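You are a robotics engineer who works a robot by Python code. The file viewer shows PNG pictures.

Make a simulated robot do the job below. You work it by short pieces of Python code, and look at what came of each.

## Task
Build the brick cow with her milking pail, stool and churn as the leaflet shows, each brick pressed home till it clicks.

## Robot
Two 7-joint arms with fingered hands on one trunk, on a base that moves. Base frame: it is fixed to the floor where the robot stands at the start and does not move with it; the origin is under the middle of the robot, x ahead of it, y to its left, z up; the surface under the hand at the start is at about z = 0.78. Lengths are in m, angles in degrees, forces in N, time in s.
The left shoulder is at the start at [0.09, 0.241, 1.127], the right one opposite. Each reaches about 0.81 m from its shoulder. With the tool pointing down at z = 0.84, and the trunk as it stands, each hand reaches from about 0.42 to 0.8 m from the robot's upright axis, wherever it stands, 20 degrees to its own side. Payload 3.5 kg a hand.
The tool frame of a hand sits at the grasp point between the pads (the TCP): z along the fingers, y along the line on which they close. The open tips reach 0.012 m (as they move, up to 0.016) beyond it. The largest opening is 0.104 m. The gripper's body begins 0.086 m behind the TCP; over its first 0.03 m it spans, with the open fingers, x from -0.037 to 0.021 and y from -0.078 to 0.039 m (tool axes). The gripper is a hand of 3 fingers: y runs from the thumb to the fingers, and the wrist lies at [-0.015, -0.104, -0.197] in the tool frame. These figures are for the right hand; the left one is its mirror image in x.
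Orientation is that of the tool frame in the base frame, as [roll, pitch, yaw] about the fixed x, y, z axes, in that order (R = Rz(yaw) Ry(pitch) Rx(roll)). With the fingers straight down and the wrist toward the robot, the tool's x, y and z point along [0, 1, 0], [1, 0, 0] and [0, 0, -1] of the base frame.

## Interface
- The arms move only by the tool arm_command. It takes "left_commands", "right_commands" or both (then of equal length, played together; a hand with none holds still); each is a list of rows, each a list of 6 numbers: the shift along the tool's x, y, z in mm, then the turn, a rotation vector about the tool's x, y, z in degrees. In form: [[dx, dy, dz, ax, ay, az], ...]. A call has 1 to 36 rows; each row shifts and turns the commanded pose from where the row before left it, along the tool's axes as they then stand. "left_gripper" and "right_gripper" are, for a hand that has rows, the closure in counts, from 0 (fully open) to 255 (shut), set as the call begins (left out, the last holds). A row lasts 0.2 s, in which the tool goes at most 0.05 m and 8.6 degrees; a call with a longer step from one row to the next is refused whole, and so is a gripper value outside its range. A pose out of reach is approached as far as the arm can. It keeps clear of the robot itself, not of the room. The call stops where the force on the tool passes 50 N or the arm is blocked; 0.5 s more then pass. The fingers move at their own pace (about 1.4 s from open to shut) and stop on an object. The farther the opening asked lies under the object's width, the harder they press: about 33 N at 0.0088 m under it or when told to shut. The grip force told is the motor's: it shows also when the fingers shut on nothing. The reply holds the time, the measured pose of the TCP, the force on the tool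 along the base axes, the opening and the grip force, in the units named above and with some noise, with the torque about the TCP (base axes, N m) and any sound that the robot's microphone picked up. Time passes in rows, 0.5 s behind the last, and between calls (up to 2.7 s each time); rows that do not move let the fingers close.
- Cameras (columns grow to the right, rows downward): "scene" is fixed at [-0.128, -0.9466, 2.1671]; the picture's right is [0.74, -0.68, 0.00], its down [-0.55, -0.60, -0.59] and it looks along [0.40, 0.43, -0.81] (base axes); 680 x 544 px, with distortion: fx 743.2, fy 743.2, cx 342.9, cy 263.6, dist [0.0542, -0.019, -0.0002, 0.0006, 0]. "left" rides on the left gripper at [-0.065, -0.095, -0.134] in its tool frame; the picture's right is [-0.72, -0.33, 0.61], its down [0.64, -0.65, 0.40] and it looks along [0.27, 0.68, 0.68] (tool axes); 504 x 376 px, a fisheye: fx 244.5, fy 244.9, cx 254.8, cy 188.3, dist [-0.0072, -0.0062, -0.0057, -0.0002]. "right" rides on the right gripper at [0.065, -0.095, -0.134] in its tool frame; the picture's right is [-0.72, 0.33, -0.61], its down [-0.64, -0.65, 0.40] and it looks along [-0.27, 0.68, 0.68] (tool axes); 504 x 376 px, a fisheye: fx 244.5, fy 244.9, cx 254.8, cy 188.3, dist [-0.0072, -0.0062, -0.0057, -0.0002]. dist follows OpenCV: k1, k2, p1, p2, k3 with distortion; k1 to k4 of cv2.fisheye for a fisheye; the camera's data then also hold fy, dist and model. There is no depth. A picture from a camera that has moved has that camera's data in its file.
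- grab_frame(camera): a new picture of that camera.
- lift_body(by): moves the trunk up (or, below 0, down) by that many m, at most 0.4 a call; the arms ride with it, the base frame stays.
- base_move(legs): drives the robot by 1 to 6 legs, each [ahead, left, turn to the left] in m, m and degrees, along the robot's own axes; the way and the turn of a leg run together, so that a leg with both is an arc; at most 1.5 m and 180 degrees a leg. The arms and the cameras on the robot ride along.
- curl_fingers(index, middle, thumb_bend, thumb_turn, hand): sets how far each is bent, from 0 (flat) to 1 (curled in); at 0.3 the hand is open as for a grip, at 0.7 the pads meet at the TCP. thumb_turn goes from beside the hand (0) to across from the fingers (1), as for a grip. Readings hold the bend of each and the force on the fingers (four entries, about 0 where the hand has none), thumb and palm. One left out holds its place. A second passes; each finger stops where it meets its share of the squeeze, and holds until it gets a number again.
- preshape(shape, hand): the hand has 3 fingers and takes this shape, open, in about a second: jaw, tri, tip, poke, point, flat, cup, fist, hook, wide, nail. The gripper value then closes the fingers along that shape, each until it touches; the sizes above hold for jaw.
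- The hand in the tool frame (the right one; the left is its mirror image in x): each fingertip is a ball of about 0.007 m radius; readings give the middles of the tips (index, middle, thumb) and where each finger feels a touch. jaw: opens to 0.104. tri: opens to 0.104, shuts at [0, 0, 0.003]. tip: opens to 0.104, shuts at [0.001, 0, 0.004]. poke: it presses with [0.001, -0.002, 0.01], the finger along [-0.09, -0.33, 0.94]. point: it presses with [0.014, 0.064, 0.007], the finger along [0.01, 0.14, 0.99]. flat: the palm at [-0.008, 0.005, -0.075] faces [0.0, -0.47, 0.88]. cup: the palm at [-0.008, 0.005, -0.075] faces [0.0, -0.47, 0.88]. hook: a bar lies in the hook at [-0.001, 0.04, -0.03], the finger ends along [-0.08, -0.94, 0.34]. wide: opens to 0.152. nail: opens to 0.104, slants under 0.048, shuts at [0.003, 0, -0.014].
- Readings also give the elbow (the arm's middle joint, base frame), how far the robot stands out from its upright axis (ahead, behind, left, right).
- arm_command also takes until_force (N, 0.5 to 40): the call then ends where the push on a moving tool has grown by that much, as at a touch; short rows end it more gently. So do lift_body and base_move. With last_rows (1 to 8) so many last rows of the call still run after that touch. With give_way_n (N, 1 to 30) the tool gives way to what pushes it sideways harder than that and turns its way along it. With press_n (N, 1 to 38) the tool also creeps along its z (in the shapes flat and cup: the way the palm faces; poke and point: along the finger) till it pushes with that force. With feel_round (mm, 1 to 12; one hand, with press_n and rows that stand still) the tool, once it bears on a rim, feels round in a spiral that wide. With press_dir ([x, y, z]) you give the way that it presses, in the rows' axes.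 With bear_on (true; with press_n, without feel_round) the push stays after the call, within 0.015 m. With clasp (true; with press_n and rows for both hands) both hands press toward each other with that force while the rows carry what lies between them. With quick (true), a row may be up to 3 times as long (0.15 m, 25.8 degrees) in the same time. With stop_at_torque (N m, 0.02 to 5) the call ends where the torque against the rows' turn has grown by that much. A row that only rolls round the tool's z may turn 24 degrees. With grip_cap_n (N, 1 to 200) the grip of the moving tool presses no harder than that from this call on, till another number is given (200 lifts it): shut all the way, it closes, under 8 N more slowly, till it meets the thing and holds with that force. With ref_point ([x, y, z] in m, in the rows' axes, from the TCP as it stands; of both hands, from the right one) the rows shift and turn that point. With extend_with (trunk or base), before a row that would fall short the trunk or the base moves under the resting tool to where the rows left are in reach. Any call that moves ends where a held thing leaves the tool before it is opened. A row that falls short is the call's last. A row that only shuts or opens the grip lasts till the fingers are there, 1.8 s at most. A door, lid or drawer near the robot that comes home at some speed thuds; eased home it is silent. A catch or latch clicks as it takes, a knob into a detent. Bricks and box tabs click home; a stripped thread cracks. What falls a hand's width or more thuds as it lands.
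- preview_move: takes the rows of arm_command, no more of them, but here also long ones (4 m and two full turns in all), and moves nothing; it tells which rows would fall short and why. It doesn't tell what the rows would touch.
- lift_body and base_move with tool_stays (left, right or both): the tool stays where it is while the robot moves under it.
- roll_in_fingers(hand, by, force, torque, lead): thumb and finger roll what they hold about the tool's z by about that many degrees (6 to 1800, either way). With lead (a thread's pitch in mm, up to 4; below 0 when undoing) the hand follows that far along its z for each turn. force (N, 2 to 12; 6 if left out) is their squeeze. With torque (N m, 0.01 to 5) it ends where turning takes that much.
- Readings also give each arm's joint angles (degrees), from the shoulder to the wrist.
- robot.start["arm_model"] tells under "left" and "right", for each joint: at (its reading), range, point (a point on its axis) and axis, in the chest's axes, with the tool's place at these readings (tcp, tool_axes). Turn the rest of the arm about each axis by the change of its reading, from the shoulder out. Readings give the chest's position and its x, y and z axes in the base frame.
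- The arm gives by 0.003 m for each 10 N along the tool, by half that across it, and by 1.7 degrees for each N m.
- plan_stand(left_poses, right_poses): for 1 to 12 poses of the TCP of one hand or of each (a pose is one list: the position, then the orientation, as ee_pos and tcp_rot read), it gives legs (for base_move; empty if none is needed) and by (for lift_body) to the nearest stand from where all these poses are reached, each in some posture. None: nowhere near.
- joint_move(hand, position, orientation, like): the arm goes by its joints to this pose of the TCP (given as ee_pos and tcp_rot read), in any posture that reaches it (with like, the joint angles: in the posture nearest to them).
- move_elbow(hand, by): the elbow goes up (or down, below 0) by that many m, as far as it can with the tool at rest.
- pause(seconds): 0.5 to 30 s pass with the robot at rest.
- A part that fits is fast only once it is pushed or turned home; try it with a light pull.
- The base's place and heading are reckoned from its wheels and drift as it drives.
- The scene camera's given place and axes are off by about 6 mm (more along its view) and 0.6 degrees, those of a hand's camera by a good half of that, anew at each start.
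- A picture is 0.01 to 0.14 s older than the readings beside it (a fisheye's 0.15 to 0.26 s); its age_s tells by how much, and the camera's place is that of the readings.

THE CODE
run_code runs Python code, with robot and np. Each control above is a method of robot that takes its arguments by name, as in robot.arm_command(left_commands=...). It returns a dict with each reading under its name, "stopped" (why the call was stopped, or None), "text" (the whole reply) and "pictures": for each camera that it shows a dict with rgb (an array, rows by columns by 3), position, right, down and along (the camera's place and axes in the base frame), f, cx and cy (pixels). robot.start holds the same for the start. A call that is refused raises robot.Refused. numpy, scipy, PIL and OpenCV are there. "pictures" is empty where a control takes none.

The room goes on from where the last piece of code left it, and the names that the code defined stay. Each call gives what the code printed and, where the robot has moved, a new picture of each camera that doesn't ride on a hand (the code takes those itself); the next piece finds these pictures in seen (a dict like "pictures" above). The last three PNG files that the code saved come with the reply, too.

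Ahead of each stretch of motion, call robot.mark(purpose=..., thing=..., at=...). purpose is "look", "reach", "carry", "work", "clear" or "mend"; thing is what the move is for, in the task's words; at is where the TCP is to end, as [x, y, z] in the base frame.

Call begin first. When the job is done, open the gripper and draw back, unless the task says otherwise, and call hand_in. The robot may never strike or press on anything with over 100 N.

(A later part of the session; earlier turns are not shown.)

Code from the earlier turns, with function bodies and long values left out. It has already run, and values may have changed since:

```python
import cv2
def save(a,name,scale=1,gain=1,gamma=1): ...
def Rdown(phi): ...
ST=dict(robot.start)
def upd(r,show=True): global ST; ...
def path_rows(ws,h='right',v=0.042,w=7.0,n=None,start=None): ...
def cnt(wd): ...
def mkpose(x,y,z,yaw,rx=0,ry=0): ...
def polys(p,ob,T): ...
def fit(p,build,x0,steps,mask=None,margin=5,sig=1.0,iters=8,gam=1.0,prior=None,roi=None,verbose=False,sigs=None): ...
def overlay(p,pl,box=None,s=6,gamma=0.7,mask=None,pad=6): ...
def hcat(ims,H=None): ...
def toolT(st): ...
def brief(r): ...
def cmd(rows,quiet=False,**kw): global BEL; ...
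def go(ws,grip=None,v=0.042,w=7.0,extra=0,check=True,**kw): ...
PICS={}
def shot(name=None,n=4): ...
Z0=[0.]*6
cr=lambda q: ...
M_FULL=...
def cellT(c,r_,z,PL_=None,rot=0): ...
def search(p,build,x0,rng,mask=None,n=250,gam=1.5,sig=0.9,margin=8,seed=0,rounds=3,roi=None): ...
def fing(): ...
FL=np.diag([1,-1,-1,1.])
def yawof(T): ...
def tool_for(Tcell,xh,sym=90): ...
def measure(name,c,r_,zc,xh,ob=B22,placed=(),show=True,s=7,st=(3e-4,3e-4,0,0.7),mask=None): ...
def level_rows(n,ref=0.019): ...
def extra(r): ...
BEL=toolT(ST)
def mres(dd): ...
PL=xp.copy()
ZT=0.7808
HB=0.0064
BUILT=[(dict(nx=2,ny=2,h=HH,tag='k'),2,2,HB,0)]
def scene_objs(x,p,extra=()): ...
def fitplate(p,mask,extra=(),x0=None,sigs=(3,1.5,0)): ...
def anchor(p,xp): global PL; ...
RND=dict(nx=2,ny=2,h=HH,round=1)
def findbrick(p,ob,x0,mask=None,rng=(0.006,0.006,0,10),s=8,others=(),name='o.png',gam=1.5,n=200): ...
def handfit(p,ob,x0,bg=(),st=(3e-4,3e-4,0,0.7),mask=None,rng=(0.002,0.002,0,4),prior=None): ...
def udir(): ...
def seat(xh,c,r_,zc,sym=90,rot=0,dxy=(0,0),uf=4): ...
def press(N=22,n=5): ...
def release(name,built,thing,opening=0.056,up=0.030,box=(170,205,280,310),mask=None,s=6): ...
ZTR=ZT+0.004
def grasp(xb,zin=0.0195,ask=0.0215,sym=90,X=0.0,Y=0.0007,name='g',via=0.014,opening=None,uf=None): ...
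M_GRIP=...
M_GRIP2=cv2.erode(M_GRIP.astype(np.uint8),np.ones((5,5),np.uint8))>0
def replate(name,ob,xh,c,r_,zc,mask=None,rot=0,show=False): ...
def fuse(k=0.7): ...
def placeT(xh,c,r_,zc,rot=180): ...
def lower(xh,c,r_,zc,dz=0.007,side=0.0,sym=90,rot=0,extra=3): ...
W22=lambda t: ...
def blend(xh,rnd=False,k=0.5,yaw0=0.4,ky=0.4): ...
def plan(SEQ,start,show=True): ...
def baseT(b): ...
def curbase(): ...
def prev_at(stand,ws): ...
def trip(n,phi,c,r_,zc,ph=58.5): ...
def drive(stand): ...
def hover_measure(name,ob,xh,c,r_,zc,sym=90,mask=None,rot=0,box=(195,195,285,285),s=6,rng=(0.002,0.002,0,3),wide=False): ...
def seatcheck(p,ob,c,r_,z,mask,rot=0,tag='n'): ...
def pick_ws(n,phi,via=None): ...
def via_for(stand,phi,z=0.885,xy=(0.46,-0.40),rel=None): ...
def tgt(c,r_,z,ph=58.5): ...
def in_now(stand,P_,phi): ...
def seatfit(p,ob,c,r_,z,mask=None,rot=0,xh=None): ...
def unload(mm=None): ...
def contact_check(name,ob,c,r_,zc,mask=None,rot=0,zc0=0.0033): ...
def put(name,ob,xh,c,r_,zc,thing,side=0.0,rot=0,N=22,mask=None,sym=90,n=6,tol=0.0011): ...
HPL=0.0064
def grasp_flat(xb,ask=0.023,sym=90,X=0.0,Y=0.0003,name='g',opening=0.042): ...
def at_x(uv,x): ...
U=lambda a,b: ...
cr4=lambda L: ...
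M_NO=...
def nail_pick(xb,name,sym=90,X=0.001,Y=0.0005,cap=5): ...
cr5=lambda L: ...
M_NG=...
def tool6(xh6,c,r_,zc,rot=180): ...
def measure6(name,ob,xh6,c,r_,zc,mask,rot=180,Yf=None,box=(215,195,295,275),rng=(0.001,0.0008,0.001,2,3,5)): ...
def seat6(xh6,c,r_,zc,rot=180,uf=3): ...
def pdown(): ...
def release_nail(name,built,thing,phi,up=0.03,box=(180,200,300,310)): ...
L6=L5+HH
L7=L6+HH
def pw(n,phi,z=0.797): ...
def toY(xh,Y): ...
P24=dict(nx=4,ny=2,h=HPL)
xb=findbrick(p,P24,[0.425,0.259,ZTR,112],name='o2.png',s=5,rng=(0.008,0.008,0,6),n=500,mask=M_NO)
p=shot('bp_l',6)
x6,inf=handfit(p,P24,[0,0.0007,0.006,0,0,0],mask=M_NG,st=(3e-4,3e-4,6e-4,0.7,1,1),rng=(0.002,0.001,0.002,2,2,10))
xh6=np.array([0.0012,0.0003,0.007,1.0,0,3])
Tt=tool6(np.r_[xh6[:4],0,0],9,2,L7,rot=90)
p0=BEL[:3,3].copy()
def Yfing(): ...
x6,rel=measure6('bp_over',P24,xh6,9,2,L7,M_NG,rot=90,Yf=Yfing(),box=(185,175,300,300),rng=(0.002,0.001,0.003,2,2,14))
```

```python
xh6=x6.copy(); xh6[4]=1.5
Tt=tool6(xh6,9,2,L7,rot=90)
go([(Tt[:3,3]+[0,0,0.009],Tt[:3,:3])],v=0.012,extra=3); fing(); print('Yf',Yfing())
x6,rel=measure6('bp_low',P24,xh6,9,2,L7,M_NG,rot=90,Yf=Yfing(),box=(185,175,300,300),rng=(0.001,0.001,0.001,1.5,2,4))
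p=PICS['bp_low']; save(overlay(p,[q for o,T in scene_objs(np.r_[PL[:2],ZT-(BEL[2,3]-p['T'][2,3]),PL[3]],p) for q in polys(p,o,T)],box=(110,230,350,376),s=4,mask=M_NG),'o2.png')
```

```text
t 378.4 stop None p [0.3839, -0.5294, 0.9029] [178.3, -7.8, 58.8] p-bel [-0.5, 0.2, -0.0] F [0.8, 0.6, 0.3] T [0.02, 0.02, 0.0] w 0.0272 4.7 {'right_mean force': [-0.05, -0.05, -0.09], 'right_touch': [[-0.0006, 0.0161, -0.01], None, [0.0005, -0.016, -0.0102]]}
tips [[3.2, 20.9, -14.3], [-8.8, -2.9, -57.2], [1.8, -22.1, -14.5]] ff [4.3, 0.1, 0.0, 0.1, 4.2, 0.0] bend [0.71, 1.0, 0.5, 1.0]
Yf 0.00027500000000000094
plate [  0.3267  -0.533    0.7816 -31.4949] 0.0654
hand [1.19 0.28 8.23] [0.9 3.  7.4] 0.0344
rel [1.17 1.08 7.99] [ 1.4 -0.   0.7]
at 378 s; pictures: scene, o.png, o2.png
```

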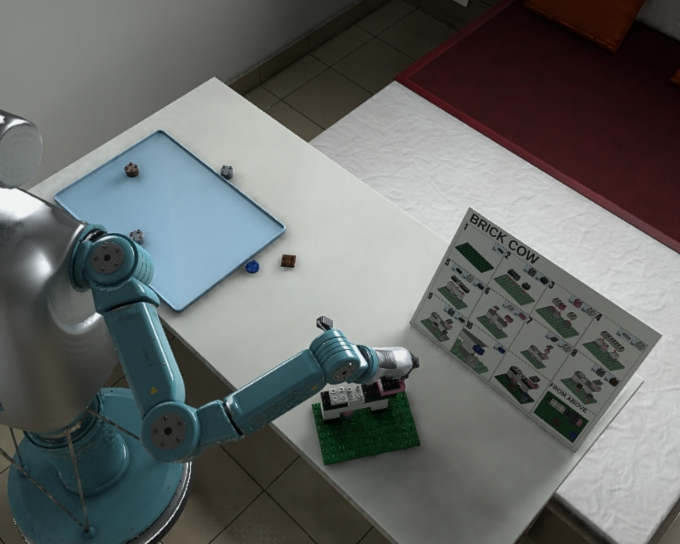

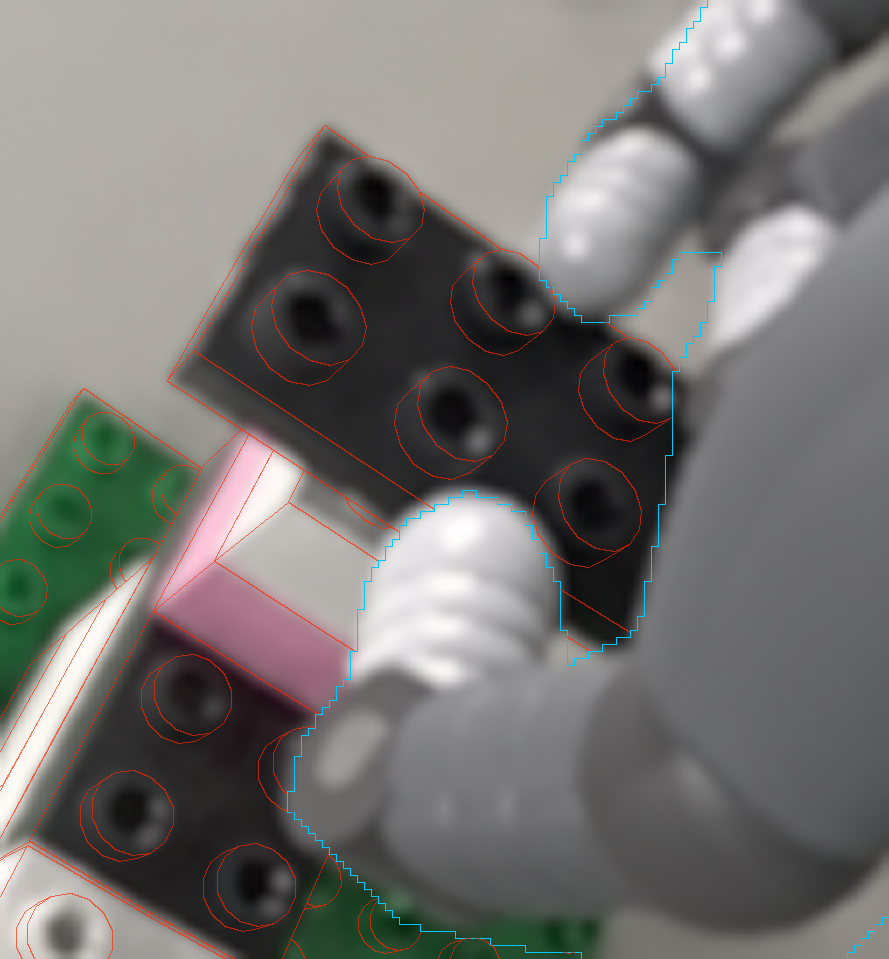

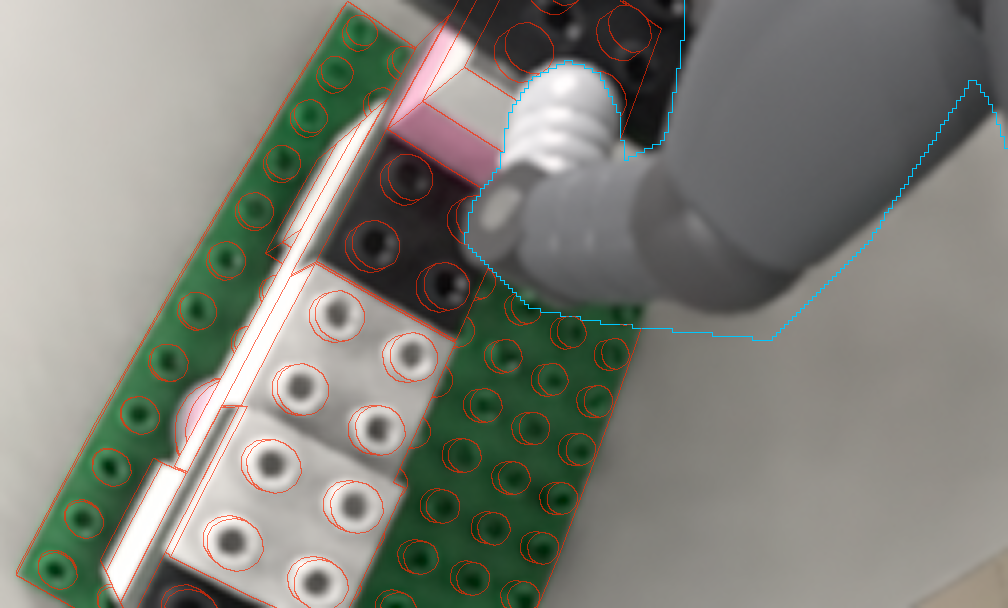

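```python
xh6=x6.copy(); xh6[3]=0.7; xh6[4]=2.0
seat6(xh6,9,2,L7,rot=90)
x6,rel=measure6('bp_seat',P24,xh6,9,2,L7,M_NG,rot=90,Yf=Yfing(),box=(185,175,300,300),rng=(0.0005,0.0005,0.0005,1,1,2))
if np.abs(rel[:2,3]).max()<0.0012:
    robot.mark(purpose='work',thing='black 2x4 plate (ears)',at=[float(v) for v in BEL[:3,3]-[0,0,0.004]])
    r=cmd([Z0]*4,press_n=7,press_dir=pdown()); fing()
    x6,rel=measure6('bp_p1',P24,xh6,9,2,L7,M_NG,rot=90,Yf=Yfing(),box=(200,190,290,290),rng=(0.0005,0.0005,0.0005,1,1,2))
```

```text
seat: stopped in row 6 ( h0 8.0 F [-0.4, -1.7, 2.1] heard None [[-0.0002, 0.0161, -0.0096], None, [-0.0002, -0.016, -0.0114]]
tips [[3.2, 20.9, -14.3], [-8.8, -2.9, -57.2], [1.8, -22.1, -14.5]] ff [4.2, 0.0, 0.1, 0.1, 4.0, 0.1] bend [0.71, 1.0, 0.5, 1.0]
plate [  0.3252  -0.5326   0.7808 -31.4003] 0.0677
hand [1.17 0.28 8.12] [0.3 3.8 6.9] 0.0364
rel [-0.22  0.45  3.83] [ 1.6 -0.7 -0.3]
t 381.3 stop None p [0.3841, -0.5317, 0.8945] [177.7, -7.6, 58.3] p-bel [1.3, -1.1, -3.5] F [-0.9, 0.0, 5.1] T [0.04, 0.05, 0.02] w 0.0273 4.7 {'right_mean force': [-0.16, -0.79, 3.3], 'right_touch': [[0.0024, 0.0153, -0.0153], None, [0.001, -0.0162, -0.0137]]}
tips [[3.2, 20.9, -14.3], [-8.8, -2.9, -57.2], [1.8, -22.1, -14.5]] ff [5.0, 0.0, 0.1, 0.0, 5.3, 0.0] bend [0.71, 1.0, 0.5, 1.0]
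plate [  0.3259  -0.5337   0.7796 -31.4561] 0.0713
hand [ 1.25  0.53 10.29] [0.3 4.4 7. ] 0.0333
rel [-0.06  0.34  3.61] [ 2.1 -0.6 -0.2]
at 381 s; pictures: scene, o.png
```

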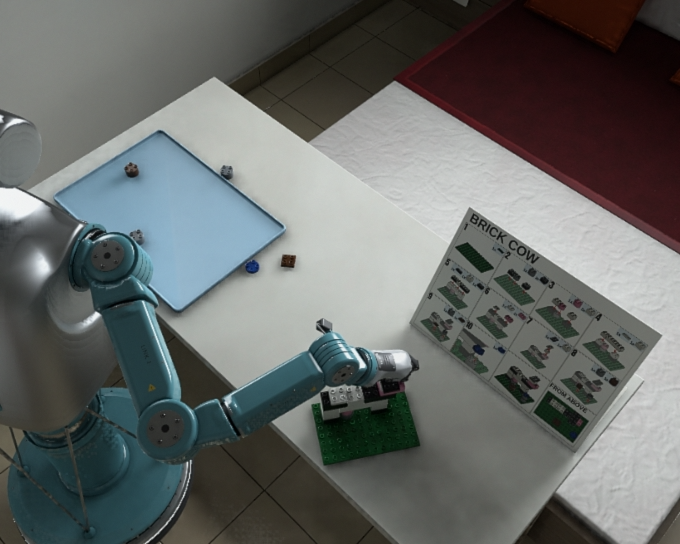

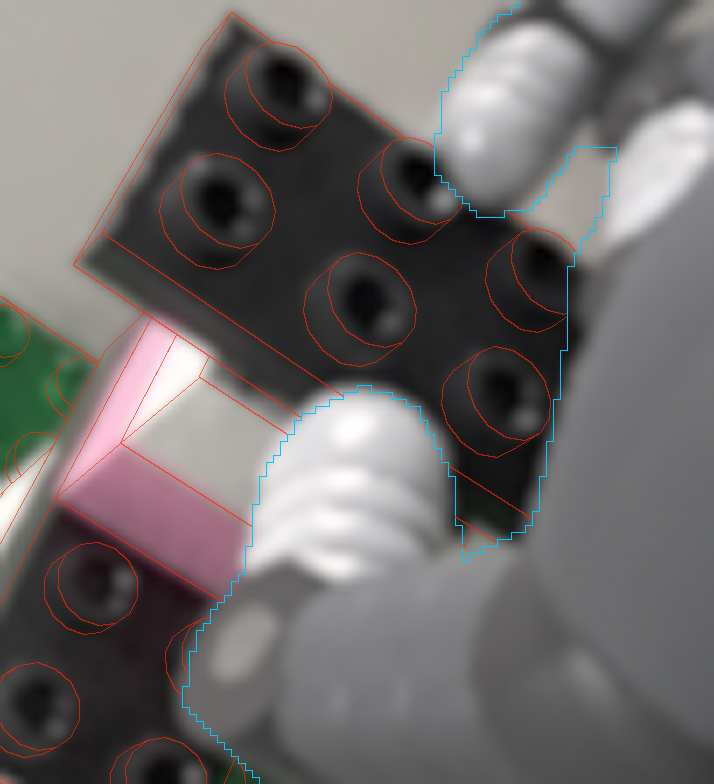

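```python
r=cmd([Z0]*3,grip_cap_n=22); fing()
r=cmd([Z0]*6,press_n=20,press_dir=pdown()); fing()
x6,rel=measure6('bp_p2',P24,x6,9,2,L7,M_NG,rot=90,Yf=Yfing(),box=(200,190,290,290),rng=(0.0005,0.0005,0.002,1,1,2))
```

```text
t 382.0 stop None p [0.3842, -0.532, 0.8941] [177.8, -7.7, 58.1] p-bel [0.1, -0.3, -1.6] F [0.6, -0.2, 4.1] T [0.02, 0.01, -0.09] w 0.0255 22.4 {'right_mean force': [0.42, -0.37, 3.78], 'right_touch': [[0.0045, 0.0153, -0.0148], None, [0.0018, -0.0162, -0.0143]]}
tips [[3.7, 19.3, -15.5], [-8.8, -2.9, -57.2], [1.7, -20.9, -15.7]] ff [20.9, 0.1, 0.0, 0.1, 20.5, 0.0] bend [0.72, 1.0, 0.5, 1.0]
t 383.4 stop None p [0.3825, -0.5288, 0.8922] [177.4, -7.6, 58.3] p-bel [-1.6, 2.9, -3.5] F [-1.0, 0.2, 18.8] T [0.05, 0.14, 0.01] w 0.0265 21.9 {'right_mean force': [-1.14, 1.03, 15.22], 'right_touch': [[0.0019, 0.0155, -0.015], None, [0.0014, -0.0155, -0.0143]]}
tips [[1.6, 19.6, -14.0], [-8.8, -3.1, -57.4], [2.0, -19.7, -17.9]] ff [26.0, 0.0, 0.0, 0.0, 34.5, 0.0] bend [0.72, 1.0, 0.5, 1.0]
plate [  0.3245  -0.5313   0.7809 -31.4578] 0.0739
hand [ 1.21  0.02 13.51] [0.3 4.6 7.4] 0.0854
rel [-0.22  0.5   3.27] [ 1.9 -0.2 -0.3]
at 383 s; pictures: scene, o.png
```

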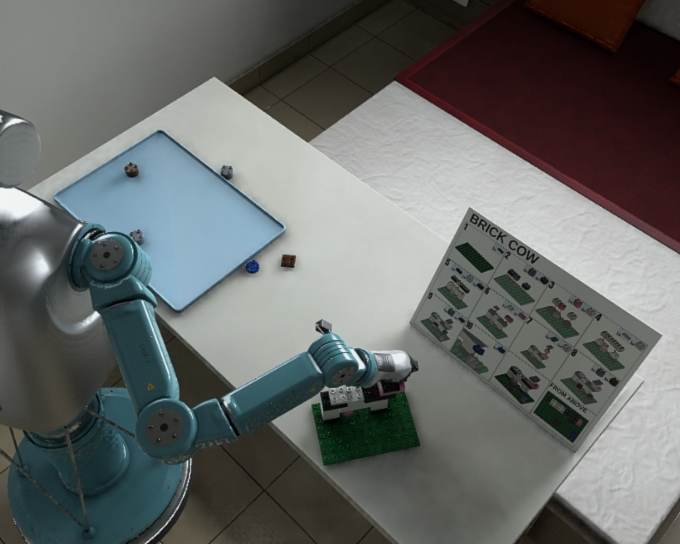

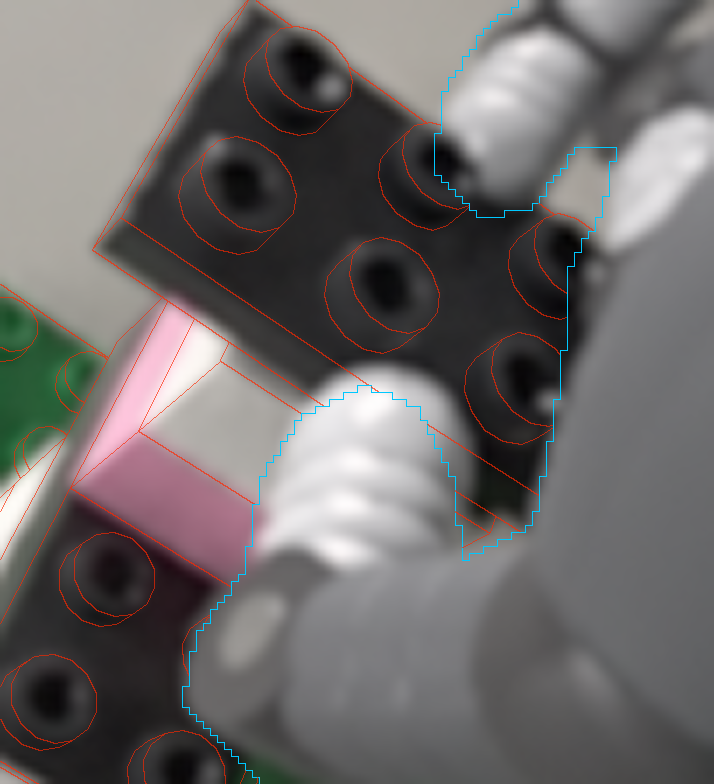

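```python
robot.mark(purpose='mend',thing='black 2x4 plate (ears)',at=[0.383,-0.531,0.935])
f=ST['right_contact_force'][2]
u=list(map(float,BEL[:3,:3].T@[0,0,0.36*f/2]))+[0,0,0]; cmd([u]*2); BEL[:]=toolT(ST)
cmd([Z0],right_gripper=cnt(0.045),grip_cap_n=200); fing()
p0=BEL[:3,3].copy()
go([(p0+[0,0,0.018],BEL[:3,:3]),(p0+[0,0,0.044],Rdown(PL[3]))],v=0.016,extra=1); BEL[:]=toolT(ST)
upd(robot.preshape(shape='jaw',hand='right'),show=False)
p=shot('bp_free',6)
ob={**P24,'tag':'k'}
xp,i1=fit(p,lambda x:scene_objs(x,p,[(ob,cellT(9,2,L7+0.003,x,90))]),PL,[5e-4,5e-4,8e-4,0.3],mask=M_FULL,gam=1.5,sig=0.9,sigs=[3,1.5,0],margin=3); print(xp)
C=cellT(9,2,L7,xp,90)
for st in ([3e-4,3e-4,0,0.5,0,0],[3e-4,3e-4,0,0.5,0.8,0.8],[0,0,3e-4,0,0,0]):
    x,i2=fit(p,lambda x:scene_objs(xp,p)+[(ob,C@mkpose(*x))],[0,0,0.0033,0,0,0],st,mask=M_FULL,gam=1.5,sig=0.9,sigs=[1,0],margin=2,roi=lambda x:[(ob,C)]); print((x[:3]*1000).round(2),x[3:].round(1),round(i2['rms'],4))
save(overlay(p,i2['pl'],box=(165,190,300,320),s=6,mask=M_FULL),'o.png'); anchor(p,xp)
```

```text
t 384.0 stop None p [0.3839, -0.531, 0.8931] [177.6, -7.6, 58.4] p-bel [1.4, -2.2, -5.8] F [0.6, 1.1, 11.0] T [0.03, 0.08, 0.0] w 0.0263 21.7 {'right_touch': [[0.0026, 0.0157, -0.0152], None, [0.0007, -0.0151, -0.0155]]}
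t 386.4 stop None p [0.3845, -0.5308, 0.8938] [177.8, -7.6, 58.3] p-bel [0.6, 0.2, 0.7] F [0.5, -0.1, 0.4] T [0.01, 0.02, -0.03] w 0.0459 0.0 {'right_mean force': [-0.29, -0.01, 0.59]}
tips [[0.7, 30.6, -14.5], [-9.0, -2.8, -47.5], [1.6, -30.6, -14.9]] ff [0.0, 0.1, 0.0, 0.0, 0.0, 0.0] bend [0.62, 0.93, 0.4, 1.0]
t 387.8 stop None p [0.3832, -0.5298, 0.9328] [-179.6, -0.2, 58.5] p-bel [-0.7, 1.2, -4.3] F [-0.2, 0.4, -0.7] T [0.0, 0.01, -0.01] w 0.0459 0.0 {}
[  0.32683726  -0.53211078   0.78048954 -31.47402581]
[ 0.02 -0.27  3.3 ] [-0.4  0.   0. ] 0.0165
[ 0.06 -0.03  3.3 ] [-0.5  1.9  0.2] 0.0164
[0.   0.   3.36] [0. 0. 0.] 0.0185
at 391 s; pictures: scene, o.png
```

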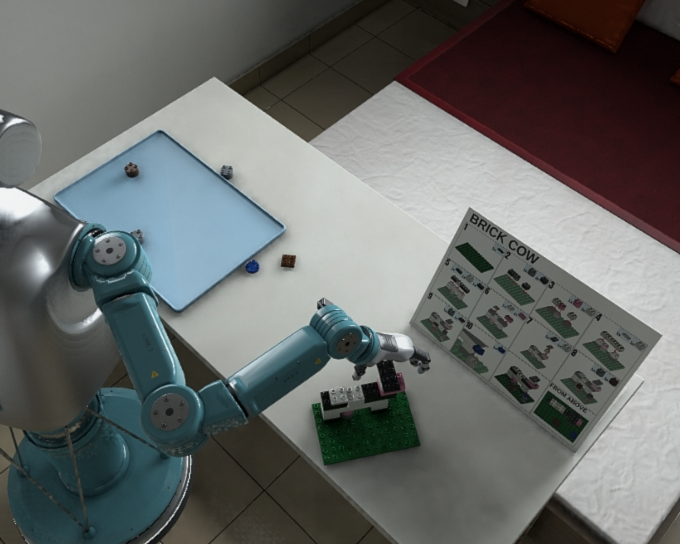

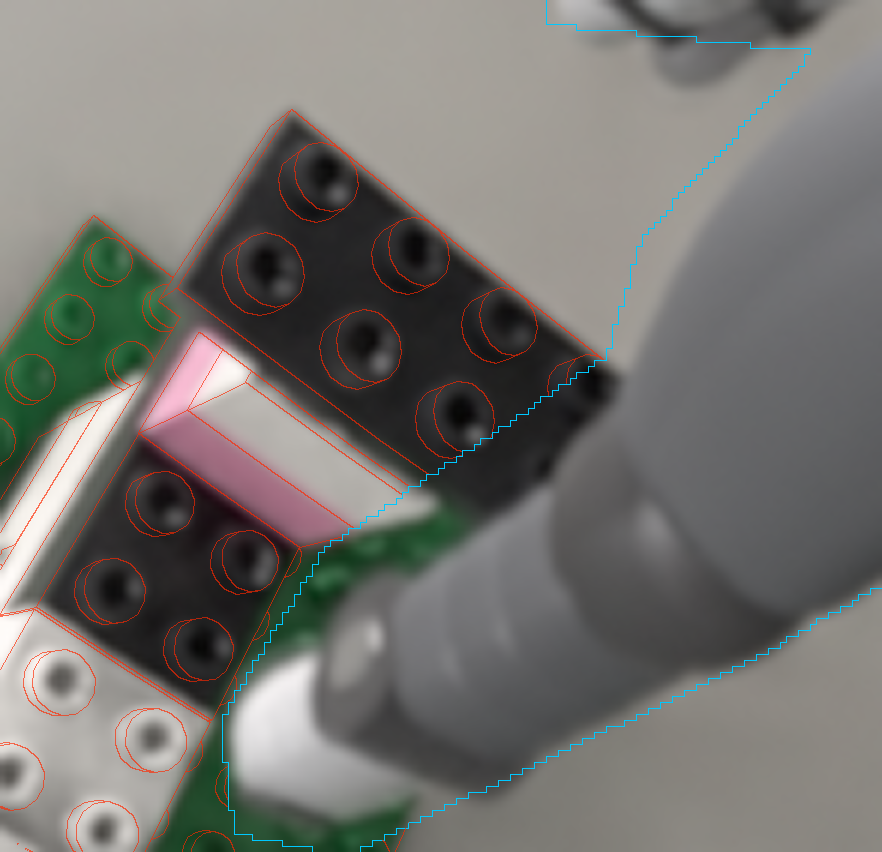

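```python
def press_top(c,r_,ztop,thing,rot=90,N=22):
    Tt=cellT(c,r_,ztop+0.0044+0.012,rot=rot)@mkpose(0.001,0,0,0)@FL
    robot.mark(purpose='work',thing=thing,at=[float(v) for v in Tt[:3,3]])
    rows=path_rows([(np.r_[Tt[:2,3],max(BEL[2,3],Tt[2,3]+0.011)],Tt[:3,:3])],start=(BEL[:3,3],BEL[:3,:3]),n=3)
    cmd(rows+[Z0]*3,right_gripper=cnt(0.003),quiet=True); fing()
    r=cmd([[0,0,2.0,0,0,0]]*9,until_force=3,quiet=True); print('touch',(r['stopped'] or '')[:18],r['right_ee_pos'],r['right_contact_force'],r.get('right_touch'))
    return press(N,6)
r=press_top(9,2,L7+HPL,'black 2x4 plate (ears)')
```

```text
tips [[5.6, 37.3, 3.9], [-10.8, 37.6, 4.0], [-0.4, -44.3, 2.3]] ff [0.0, 0.0, 0.1, 0.0, 0.0, 0.1] bend [0.46, 0.46, 0.41, 0.99]
touch stopped in row 8 ( [0.3862, -0.5301, 0.926] [0.0, -0.9, 2.3] [[0.0062, 0.0072, 0.0113], [-0.0106, 0.007, 0.0119], [0.0016, -0.0153, 0.0119]]
t 396.3 stop None p [0.3853, -0.5293, 0.9216] [179.4, 0.3, 58.6] p-bel [-0.9, 0.8, -4.4] F [-1.8, 0.0, 22.8] T [0.05, 0.13, 0.0] w 0.0046 6.0 {'right_mean force': [-0.36, -0.33, 16.23], 'right_touch': [[0.0062, 0.0085, 0.0097], [-0.0106, 0.0086, 0.0101], [-0.0004, -0.0157, 0.0108]], 'heard': 'click'}
tips [[5.7, 8.1, 2.9], [-11.6, 11.1, 4.2], [0.3, -13.1, 3.7]] ff [12.1, 5.2, 0.0, 0.0, 23.1, 0.0] bend [0.7, 0.67, 0.69, 1.0]
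at 396 s; pictures: scene
```

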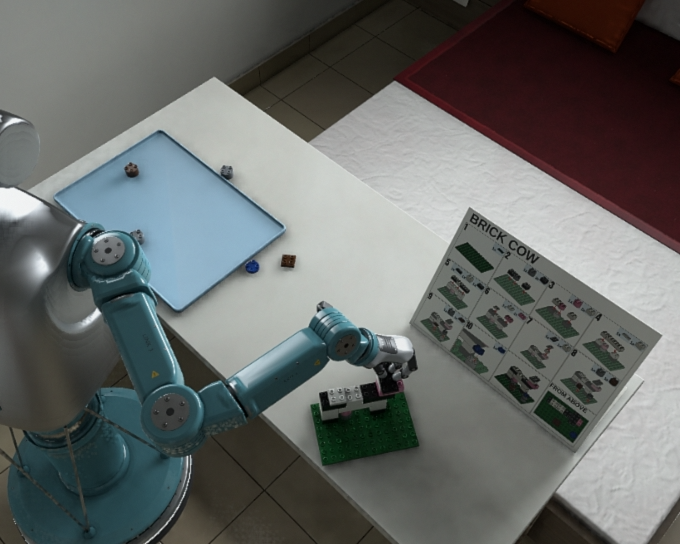

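```python
unload(12)
release('bp_done',({**P24,'tag':'k'},9,2,L7,90),'black 2x4 plate (ears)',s=4,up=0.022,box=(160,200,300,330)); BEL[:]=toolT(ST)
robot.mark(purpose='reach',thing='brown round brick (stool)',at=[0.376,0.347,0.804])
go([([0.46,-0.38,0.945],Rdown(-22)),([0.52,-0.05,0.90],Rdown(-2)),([0.42,0.28,0.865],Rdown(16)),([0.377,0.346,0.845],Rdown(20))],v=0.046,extra=3); fuse()
p=shot('br_hov'); xb=findbrick(p,RND,[0.377,0.346,ZTR,20],name='o2.png',s=5,rng=(0.009,0.009,0,15),n=500)
```

```text
t 399.5 stop None p [0.3858, -0.5309, 0.9437] [179.9, 0.2, 58.5] p-bel [-0.3, -0.5, -0.5] F [0.3, 0.3, -0.4] T [0.03, 0.04, 0.02] w 0.0549 0.1 {}
plate [  0.3247  -0.5331   0.7807 -31.8356] 0.0568
off [-0.1  -0.16  0.  ] -0.1
off [0.   0.   0.19] 0.0
t 404.9 stop None p [0.3787, 0.3469, 0.8477] [179.9, 0.1, 109.6] p-bel [1.7, 0.9, 2.7] F [-0.4, 0.6, -0.3] T [0.04, -0.02, 0.0] w 0.0549 0.1 {'right_mean force': [0.1, 0.2, -0.21]}
brick [ 0.3788  0.3441  0.7848 15.9595] rms 0.0418 sd [1.000e-04 1.000e-04 0.000e+00 4.403e-01]
at 405 s; pictures: scene, o.png, o2.png
```

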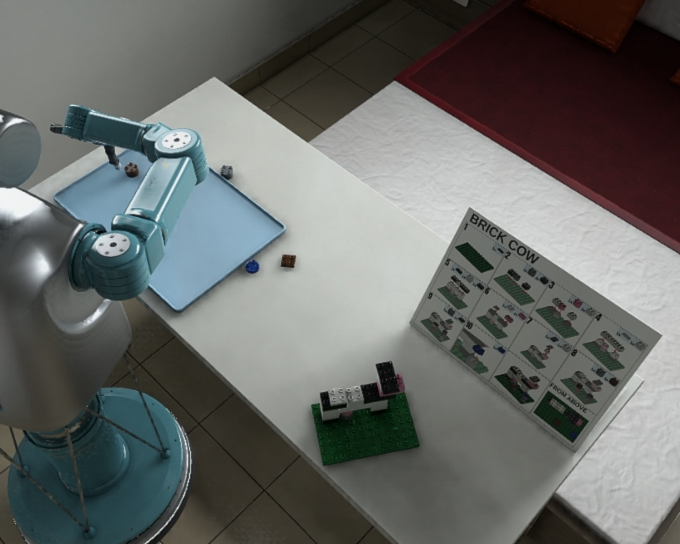

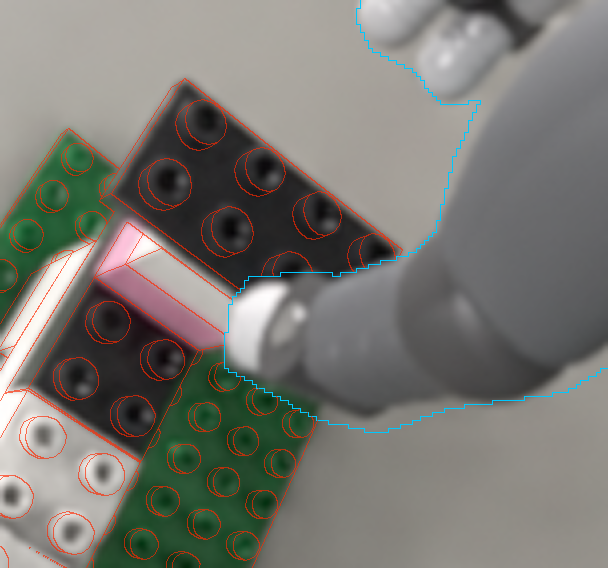

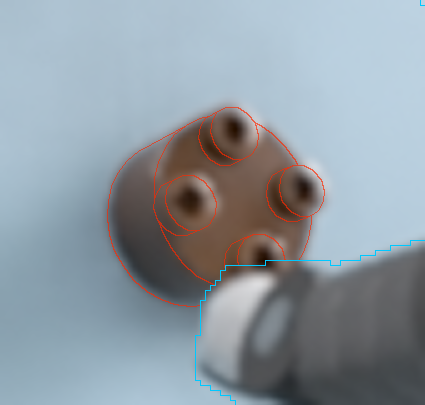

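```python
ZTR=ZT+0.005
xb=findbrick(p,RND,[xb[0]-0.0006,xb[1]+0.0002,ZTR,xb[3]],name='o2.png',s=3,rng=(0.001,0.001,0,3),n=60)
p=grasp(xb,zin=0.0198,ask=0.020,name='br_grip',opening=0.046)
xh=np.array([-0.0005,0,-0.019,1.0])
Tt=placeT(xh,6,6,HB,rot=90)
robot.mark(purpose='carry',thing='brown round brick (stool)',at=[float(v) for v in Tt[:3,3]])
def cp(c,r_,z): return np.r_[cellT(c,r_,0)[:2,3],z]
p0=BEL[:3,3].copy(); Rp=Tt[:3,:3]
go([(p0+[0.003,-0.005,0.035],BEL[:3,:3]),([0.51,0.0,0.885],Rdown(-3)),(cp(5,-7,0.92),Rdown(-24)),(cp(4.5,1,0.922),Rp),(cp(5.2,6,0.912),Rp),(cp(6,6.3,0.86),Rp),(Tt[:3,3]+[0,0,0.02],Rp)],v=0.044,extra=3); fing(); fuse(); print(ST['right_joint angles'])
xh=hover_measure('br_over',RND,xh,6,6,HB,s=5,wide=True)
```

```text
brick [ 0.3782  0.3443  0.7858 16.321 ] rms 0.0425 sd [1.000e-04 0.000e+00 0.000e+00 4.348e-01]
t 406.4 stop None p [0.3798, 0.3437, 0.804] [-179.7, -0.1, 106.7] p-bel [1.0, -0.8, -1.6] F [0.2, 0.2, -0.5] T [0.0, -0.01, -0.04] w 0.0468 0.0 {}
t 407.7 stop None p [0.3799, 0.3437, 0.804] [-179.7, -0.1, 106.7] p-bel [1.1, -0.8, -1.6] F [-0.2, 0.2, -0.6] T [-0.03, 0.0, 0.0] w 0.0231 20.5 {'right_mean force': [0.38, -0.04, 0.2], 'right_touch': [[0.0083, 0.0171, 0.0035], [-0.0093, 0.0163, 0.0052], [-0.0014, -0.0135, 0.0014]]}
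tips [[10.1, 20.1, 3.8], [-12.2, 19.0, 2.8], [-2.7, -17.0, 2.9]] ff [20.1, 11.4, 0.0, 0.0, 25.3, 0.0] bend [0.6, 0.62, 0.62, 1.0]
t 415.0 stop None p [0.3108, -0.5589, 0.8261] [-179.8, 0.1, 57.4] p-bel [2.7, 1.0, -0.1] F [0.3, 0.1, 0.1] T [-0.01, 0.02, -0.04] w 0.0247 17.5 {'right_mean force': [0.24, -0.1, -0.06], 'right_touch': [[0.0052, 0.0161, 0.0041], [-0.0091, 0.017, 0.0037], [-0.0013, -0.0142, 0.0019]]}
tips [[5.6, 19.6, 4.1], [-10.6, 18.0, 3.5], [-0.6, -18.6, 2.2]] ff [12.2, 4.7, 0.1, 0.0, 15.6, 0.0] bend [0.61, 0.62, 0.61, 1.0]
[-30.9, 21.6, 89.7, 102.8, 49.8, -77.8, -3.3]
plate [  0.3223  -0.5317   0.7816 -31.8626] 0.0608
hand [  0.11  -1.97 -19.  ] [-1.45] rms 0.01
rel [ 5.93  2.22 19.11] -2.19
at 415 s; pictures: scene, o2.png, o.png
```

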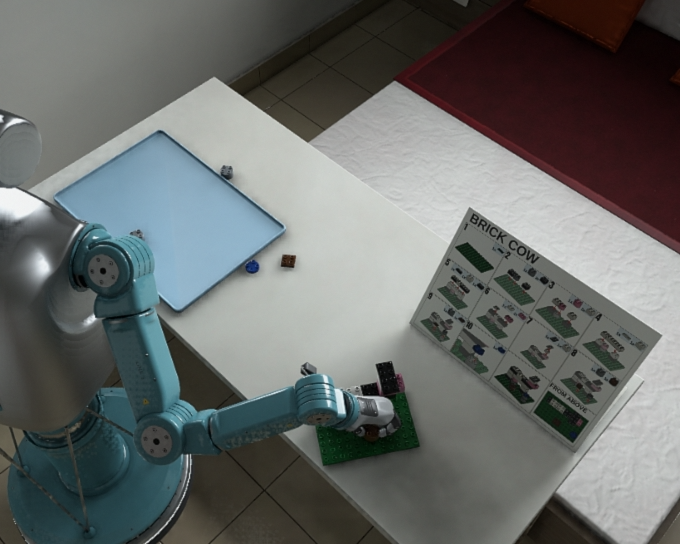

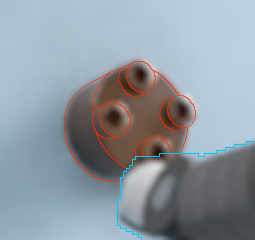

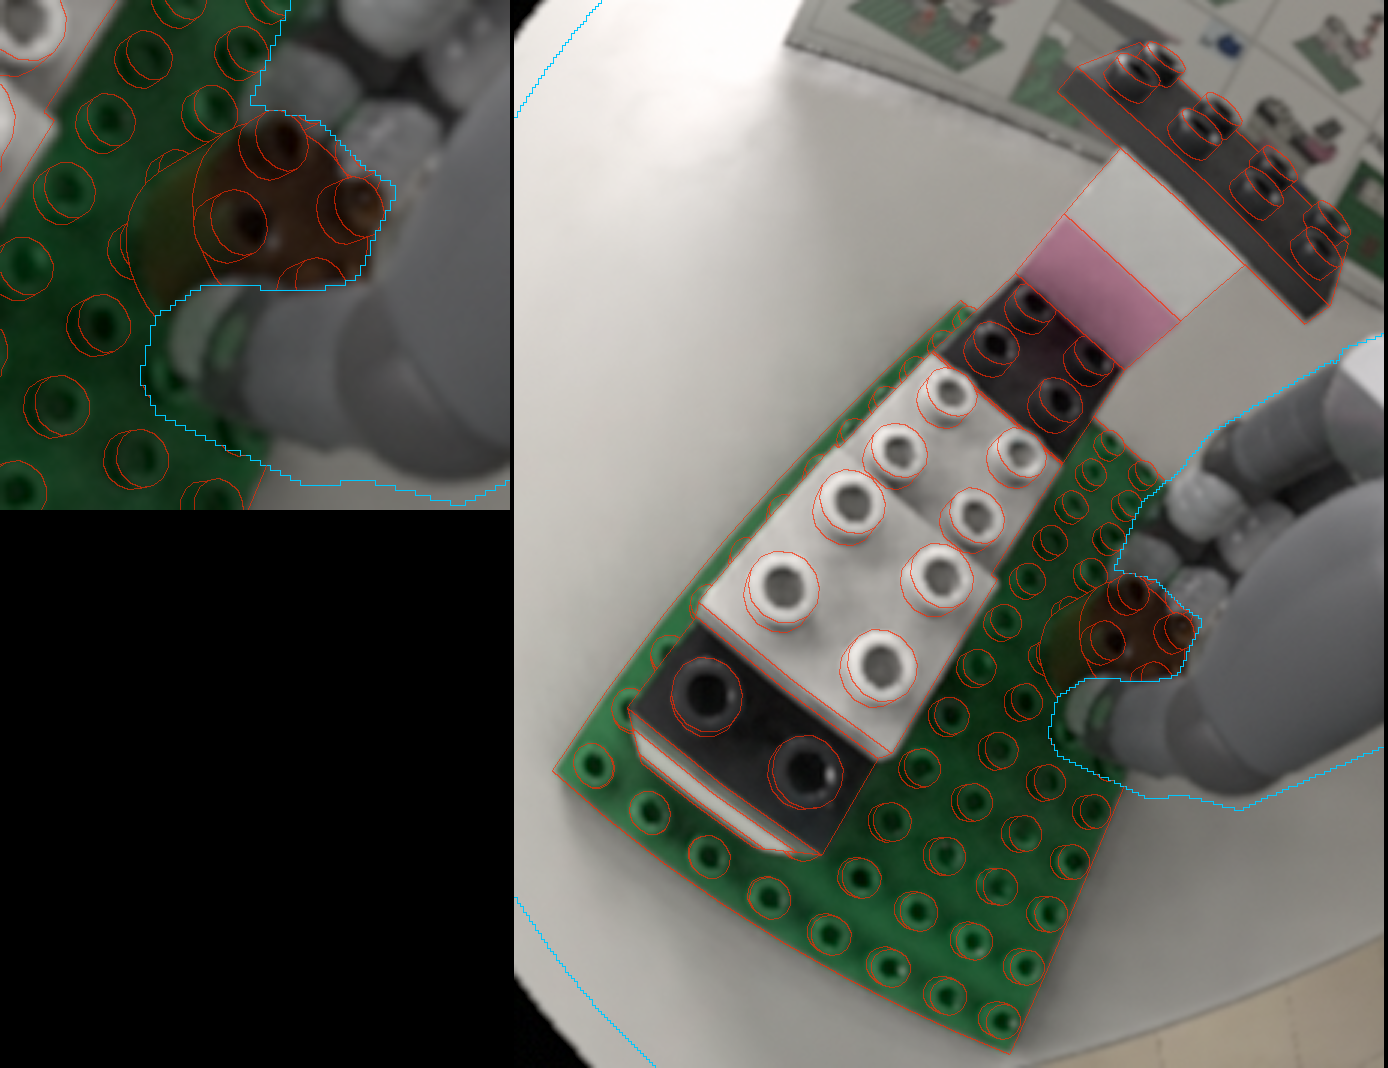

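```python
p=shot('br_over2',12); pb=dict(p); pb['rgb']=np.clip(p['rgb']*3.0,0,255)
xp,_=fitplate(p,M_GRIP2,extra=[(RND,p['T']@FL@mkpose(*xh))],sigs=(1.5,0))
outs=[]
for x0 in ([-0.001,-0.002,-0.019,0],[0,-0.001,-0.019,3],[-0.002,-0.003,-0.019,-3]):
    x,inf=handfit(pb,RND,x0,bg=scene_objs(xp,p),rng=(0.0015,0.0015,0,4)); outs.append((inf['rms'],x,inf))
outs.sort(key=lambda a:a[0]); xh=outs[0][1]
raw=cv2.resize(pb['rgb'][199:271,199:281],None,fx=8,fy=8,interpolation=cv2.INTER_CUBIC)
save(hcat([raw,overlay(pb,outs[0][2]['pl'],box=(205,205,275,265),s=8,mask=M_GRIP,gamma=1)]),'o.png')
```

```text
hand [ -0.83  -2.51 -19.  ] [3.52] rms 0.0656
hand [ -0.74  -2.66 -19.  ] [2.78] rms 0.0638
hand [ -0.76  -2.4  -19.  ] [2.56] rms 0.0639
at 415 s; pictures: o.png
```

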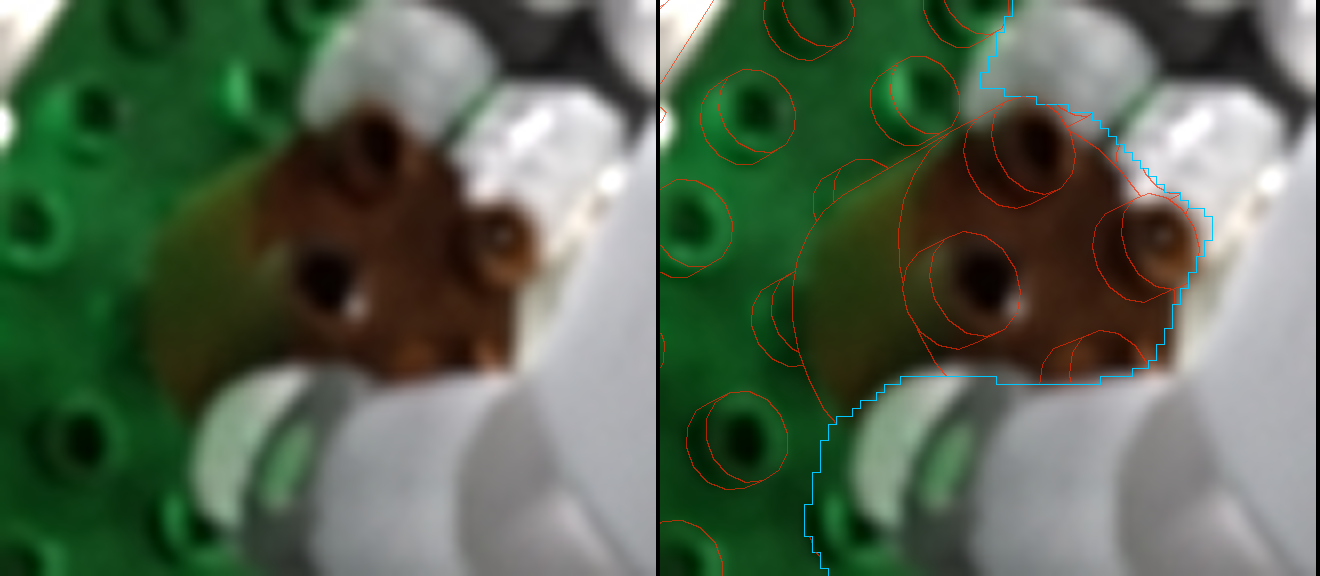

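```python
_shot=shot
GAIN=1.0
def shot(name=None,n=4):
    p=_shot(name,n)
    if GAIN!=1: p['rgb']=np.clip(p['rgb']*GAIN,0,255)
    return p
xh=toY([-0.0013,-0.0026,-0.019,2.8],-0.0016); print(xh)
GAIN=2.0
r=put('br_low',RND,xh,6,6,HB,'brown round brick (stool)',tol=0.0013)
```

```text
[-8.13888889e-04 -1.60000000e-03 -1.76111111e-02  2.80000000e+00]
plate [  0.3217  -0.5315   0.781  -32.1573] 0.1206 rel [0.75 0.16 7.34] 0.29
seat: stopped in row 7 ( h0 7.3 reading dz -5.8 F [0.3, -0.9, 0.8] heard None
contact: off [ 0.17 -0.09] 0.93 tool above home 20.2 rms 0.032
t 419.7 stop None p [0.3068, -0.5575, 0.8023] [179.5, 0.2, 55.0] p-bel [0.9, -0.9, -5.1] F [-2.8, 1.7, 20.9] T [-0.02, 0.0, -0.04] w 0.0258 22.4 {'right_mean force': [-2.79, 1.79, 13.99], 'right_touch': [[0.0051, 0.0144, 0.0034], [-0.0087, 0.015, 0.0067], [-0.0016, -0.0156, 0.0019]], 'heard': 'click'}
tips [[6.2, 17.9, 3.6], [-10.7, 18.6, 2.7], [0.1, -19.5, 1.8]] ff [13.6, 5.3, 0.0, 0.0, 23.4, 0.0] bend [0.62, 0.62, 0.61, 1.0]
at 420 s; pictures: scene
```

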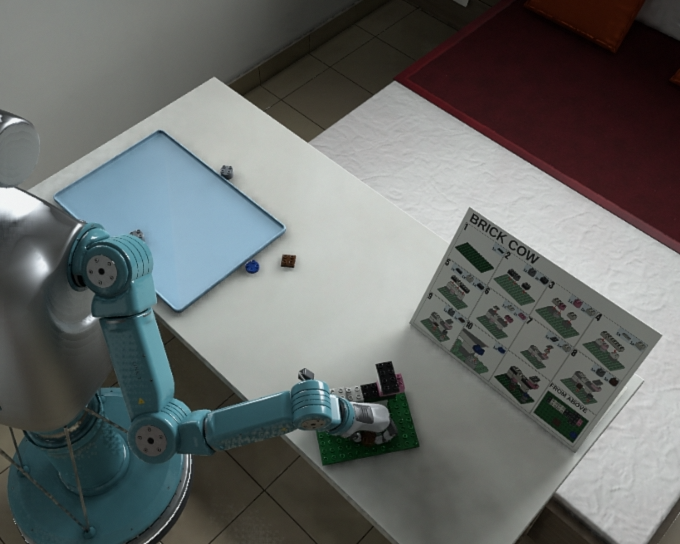

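```python
import inspect
GAIN=1.0
GAIN=1.0
print(BUILT[-3:])
release('br_done',({**RND,'tag':'b'},6,6,HB,0),'brown round brick (stool)',up=0.030,box=(160,190,300,320),s=5)
print(BEL[:3,3],PL)
```

```text
[({'nx': 2, 'ny': 2, 'h': 0.0064, 'tag': 'w'}, 3, 2, 0.0832, 0), ({'nx': 2, 'ny': 2, 'h': 0.0192, 'tag': 'w'}, 9, 2, 0.10239999999999999, 0), ({'nx': 4, 'ny': 2, 'h': 0.0064, 'tag': 'k'}, 9, 2, 0.12159999999999999, 90)]
t 424.1 stop None p [0.3072, -0.5587, 0.8322] [179.7, 0.2, 55.2] p-bel [1.6, -1.1, -1.9] F [-0.2, 0.4, 0.3] T [-0.02, 0.01, 0.02] w 0.055 0.1 {}
plate [  0.3259  -0.5336   0.7832 -31.838 ] 0.0589
off [-0.4  -0.02  0.  ] -1.5
off [ 0.    0.   -0.49] 0.0
[ 0.3072     -0.5587      0.82982106] [  0.32589177  -0.53362453   0.7808     -31.83796005]
at 424 s; pictures: scene, o.png
```

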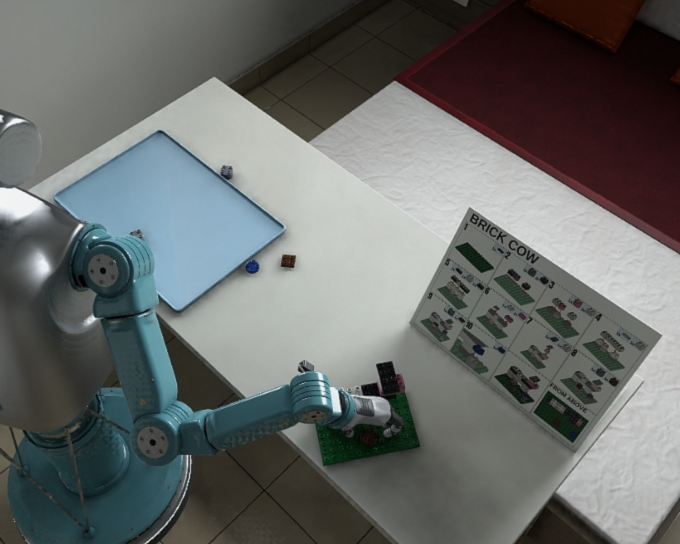

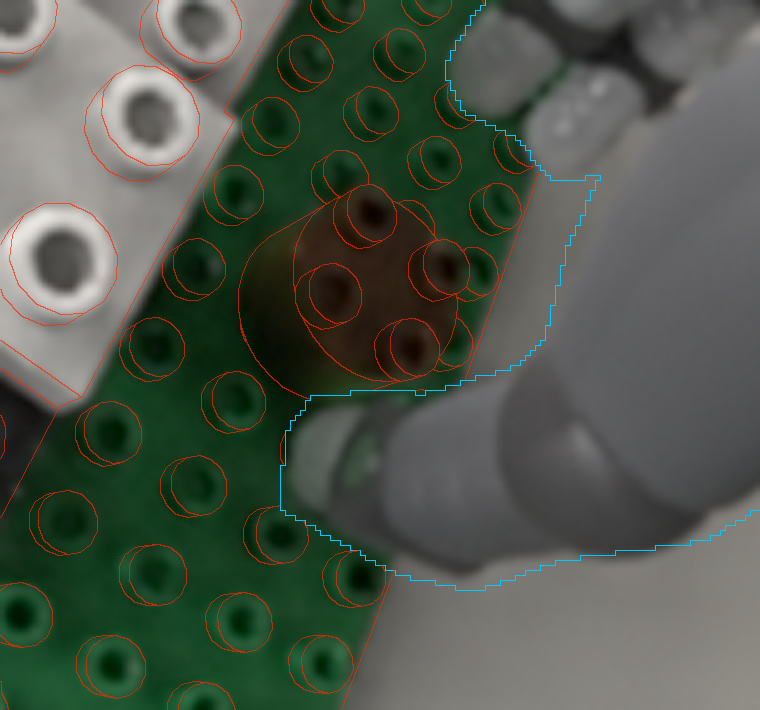

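```python
Rp=Rdown(-32)
for phi in (-18,72):
  for via in ([0.47,-0.08,0.895],[0.5,-0.05,0.895]):
    ws=[(cp(5.7,6.2,0.875),Rp),(cp(5.2,5.5,0.914),Rp),(cp(4.5,1,0.922),Rp),(cp(5,-7,0.92),Rdown(-24)),(via,Rdown(-12 if phi<0 else 15)),([0.39,0.11,0.87],Rdown(-12 if phi<0 else 50)),([0.263,0.16,0.845],Rdown(phi))]
    rows=path_rows(ws,v=0.042,w=7.0,start=(BEL[:3,3],BEL[:3,:3]))
    print(phi,via,len(rows),robot.preview_move(right_commands=rows[:36])['text'][:300])
```

```text
-18 [0.47, -0.08, 0.895] 25 every row is in reach
right fingertips at the last pose, as now bent (base frame): [[0.299, 0.156, 0.847], [0.293, 0.139, 0.847], [0.23, 0.172, 0.848]]
-18 [0.5, -0.05, 0.895] 25 every row is in reach
right fingertips at the last pose, as now bent (base frame): [[0.3, 0.155, 0.847], [0.293, 0.138, 0.847], [0.23, 0.172, 0.848]]
72 [0.47, -0.08, 0.895] 25 every row is in reach
right fingertips at the last pose, as now bent (base frame): [[0.269, 0.195, 0.847], [0.286, 0.189, 0.847], [0.253, 0.126, 0.847]]
72 [0.5, -0.05, 0.895] 26 every row is in reach
right fingertips at the last pose, as now bent (base frame): [[0.269, 0.196, 0.847], [0.286, 0.189, 0.847], [0.253, 0.126, 0.847]]
at 424 s; pictures: scene
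```

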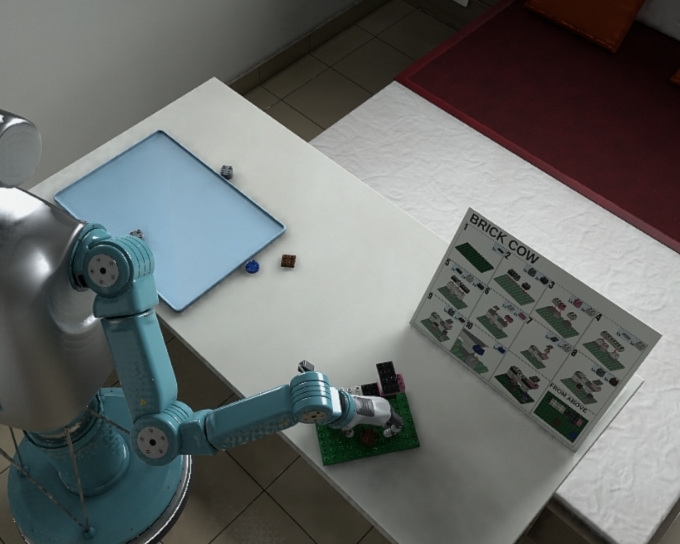

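```python
robot.mark(purpose='reach',thing='grey round brick (churn bottom)',at=[0.263,0.16,0.80])
ws=[(cp(5.6,6.2,0.875),Rp),(cp(4.9,5.5,0.916),Rp),(cp(4.3,1,0.924),Rp),(cp(5,-7,0.92),Rdown(-24)),([0.47,-0.08,0.895],Rdown(-14)),([0.39,0.11,0.87],Rdown(-14)),([0.263,0.16,0.843],Rdown(-18))]
go(ws,extra=3); fuse()
p=shot('g3h')
save(p['rgb'],'a.png')
xb=findbrick(p,RND,[0.263,0.16,ZTR,-18],rng=(0.012,0.012,0,20),n=500)
```

```text
t 430.4 stop None p [0.264, 0.1604, 0.8496] [-180.0, -0.2, 71.9] p-bel [1.0, 0.4, 6.6] F [-1.5, 1.1, -0.9] T [0.02, -0.02, 0.01] w 0.0553 0.0 {'right_mean force': [-0.21, -0.19, -0.17]}
brick [  0.264    0.1583   0.7858 -16.6203] rms 0.0463 sd [1.000e-04 1.000e-04 0.000e+00 4.269e-01]
at 430 s; pictures: scene, a.png, o.png
```

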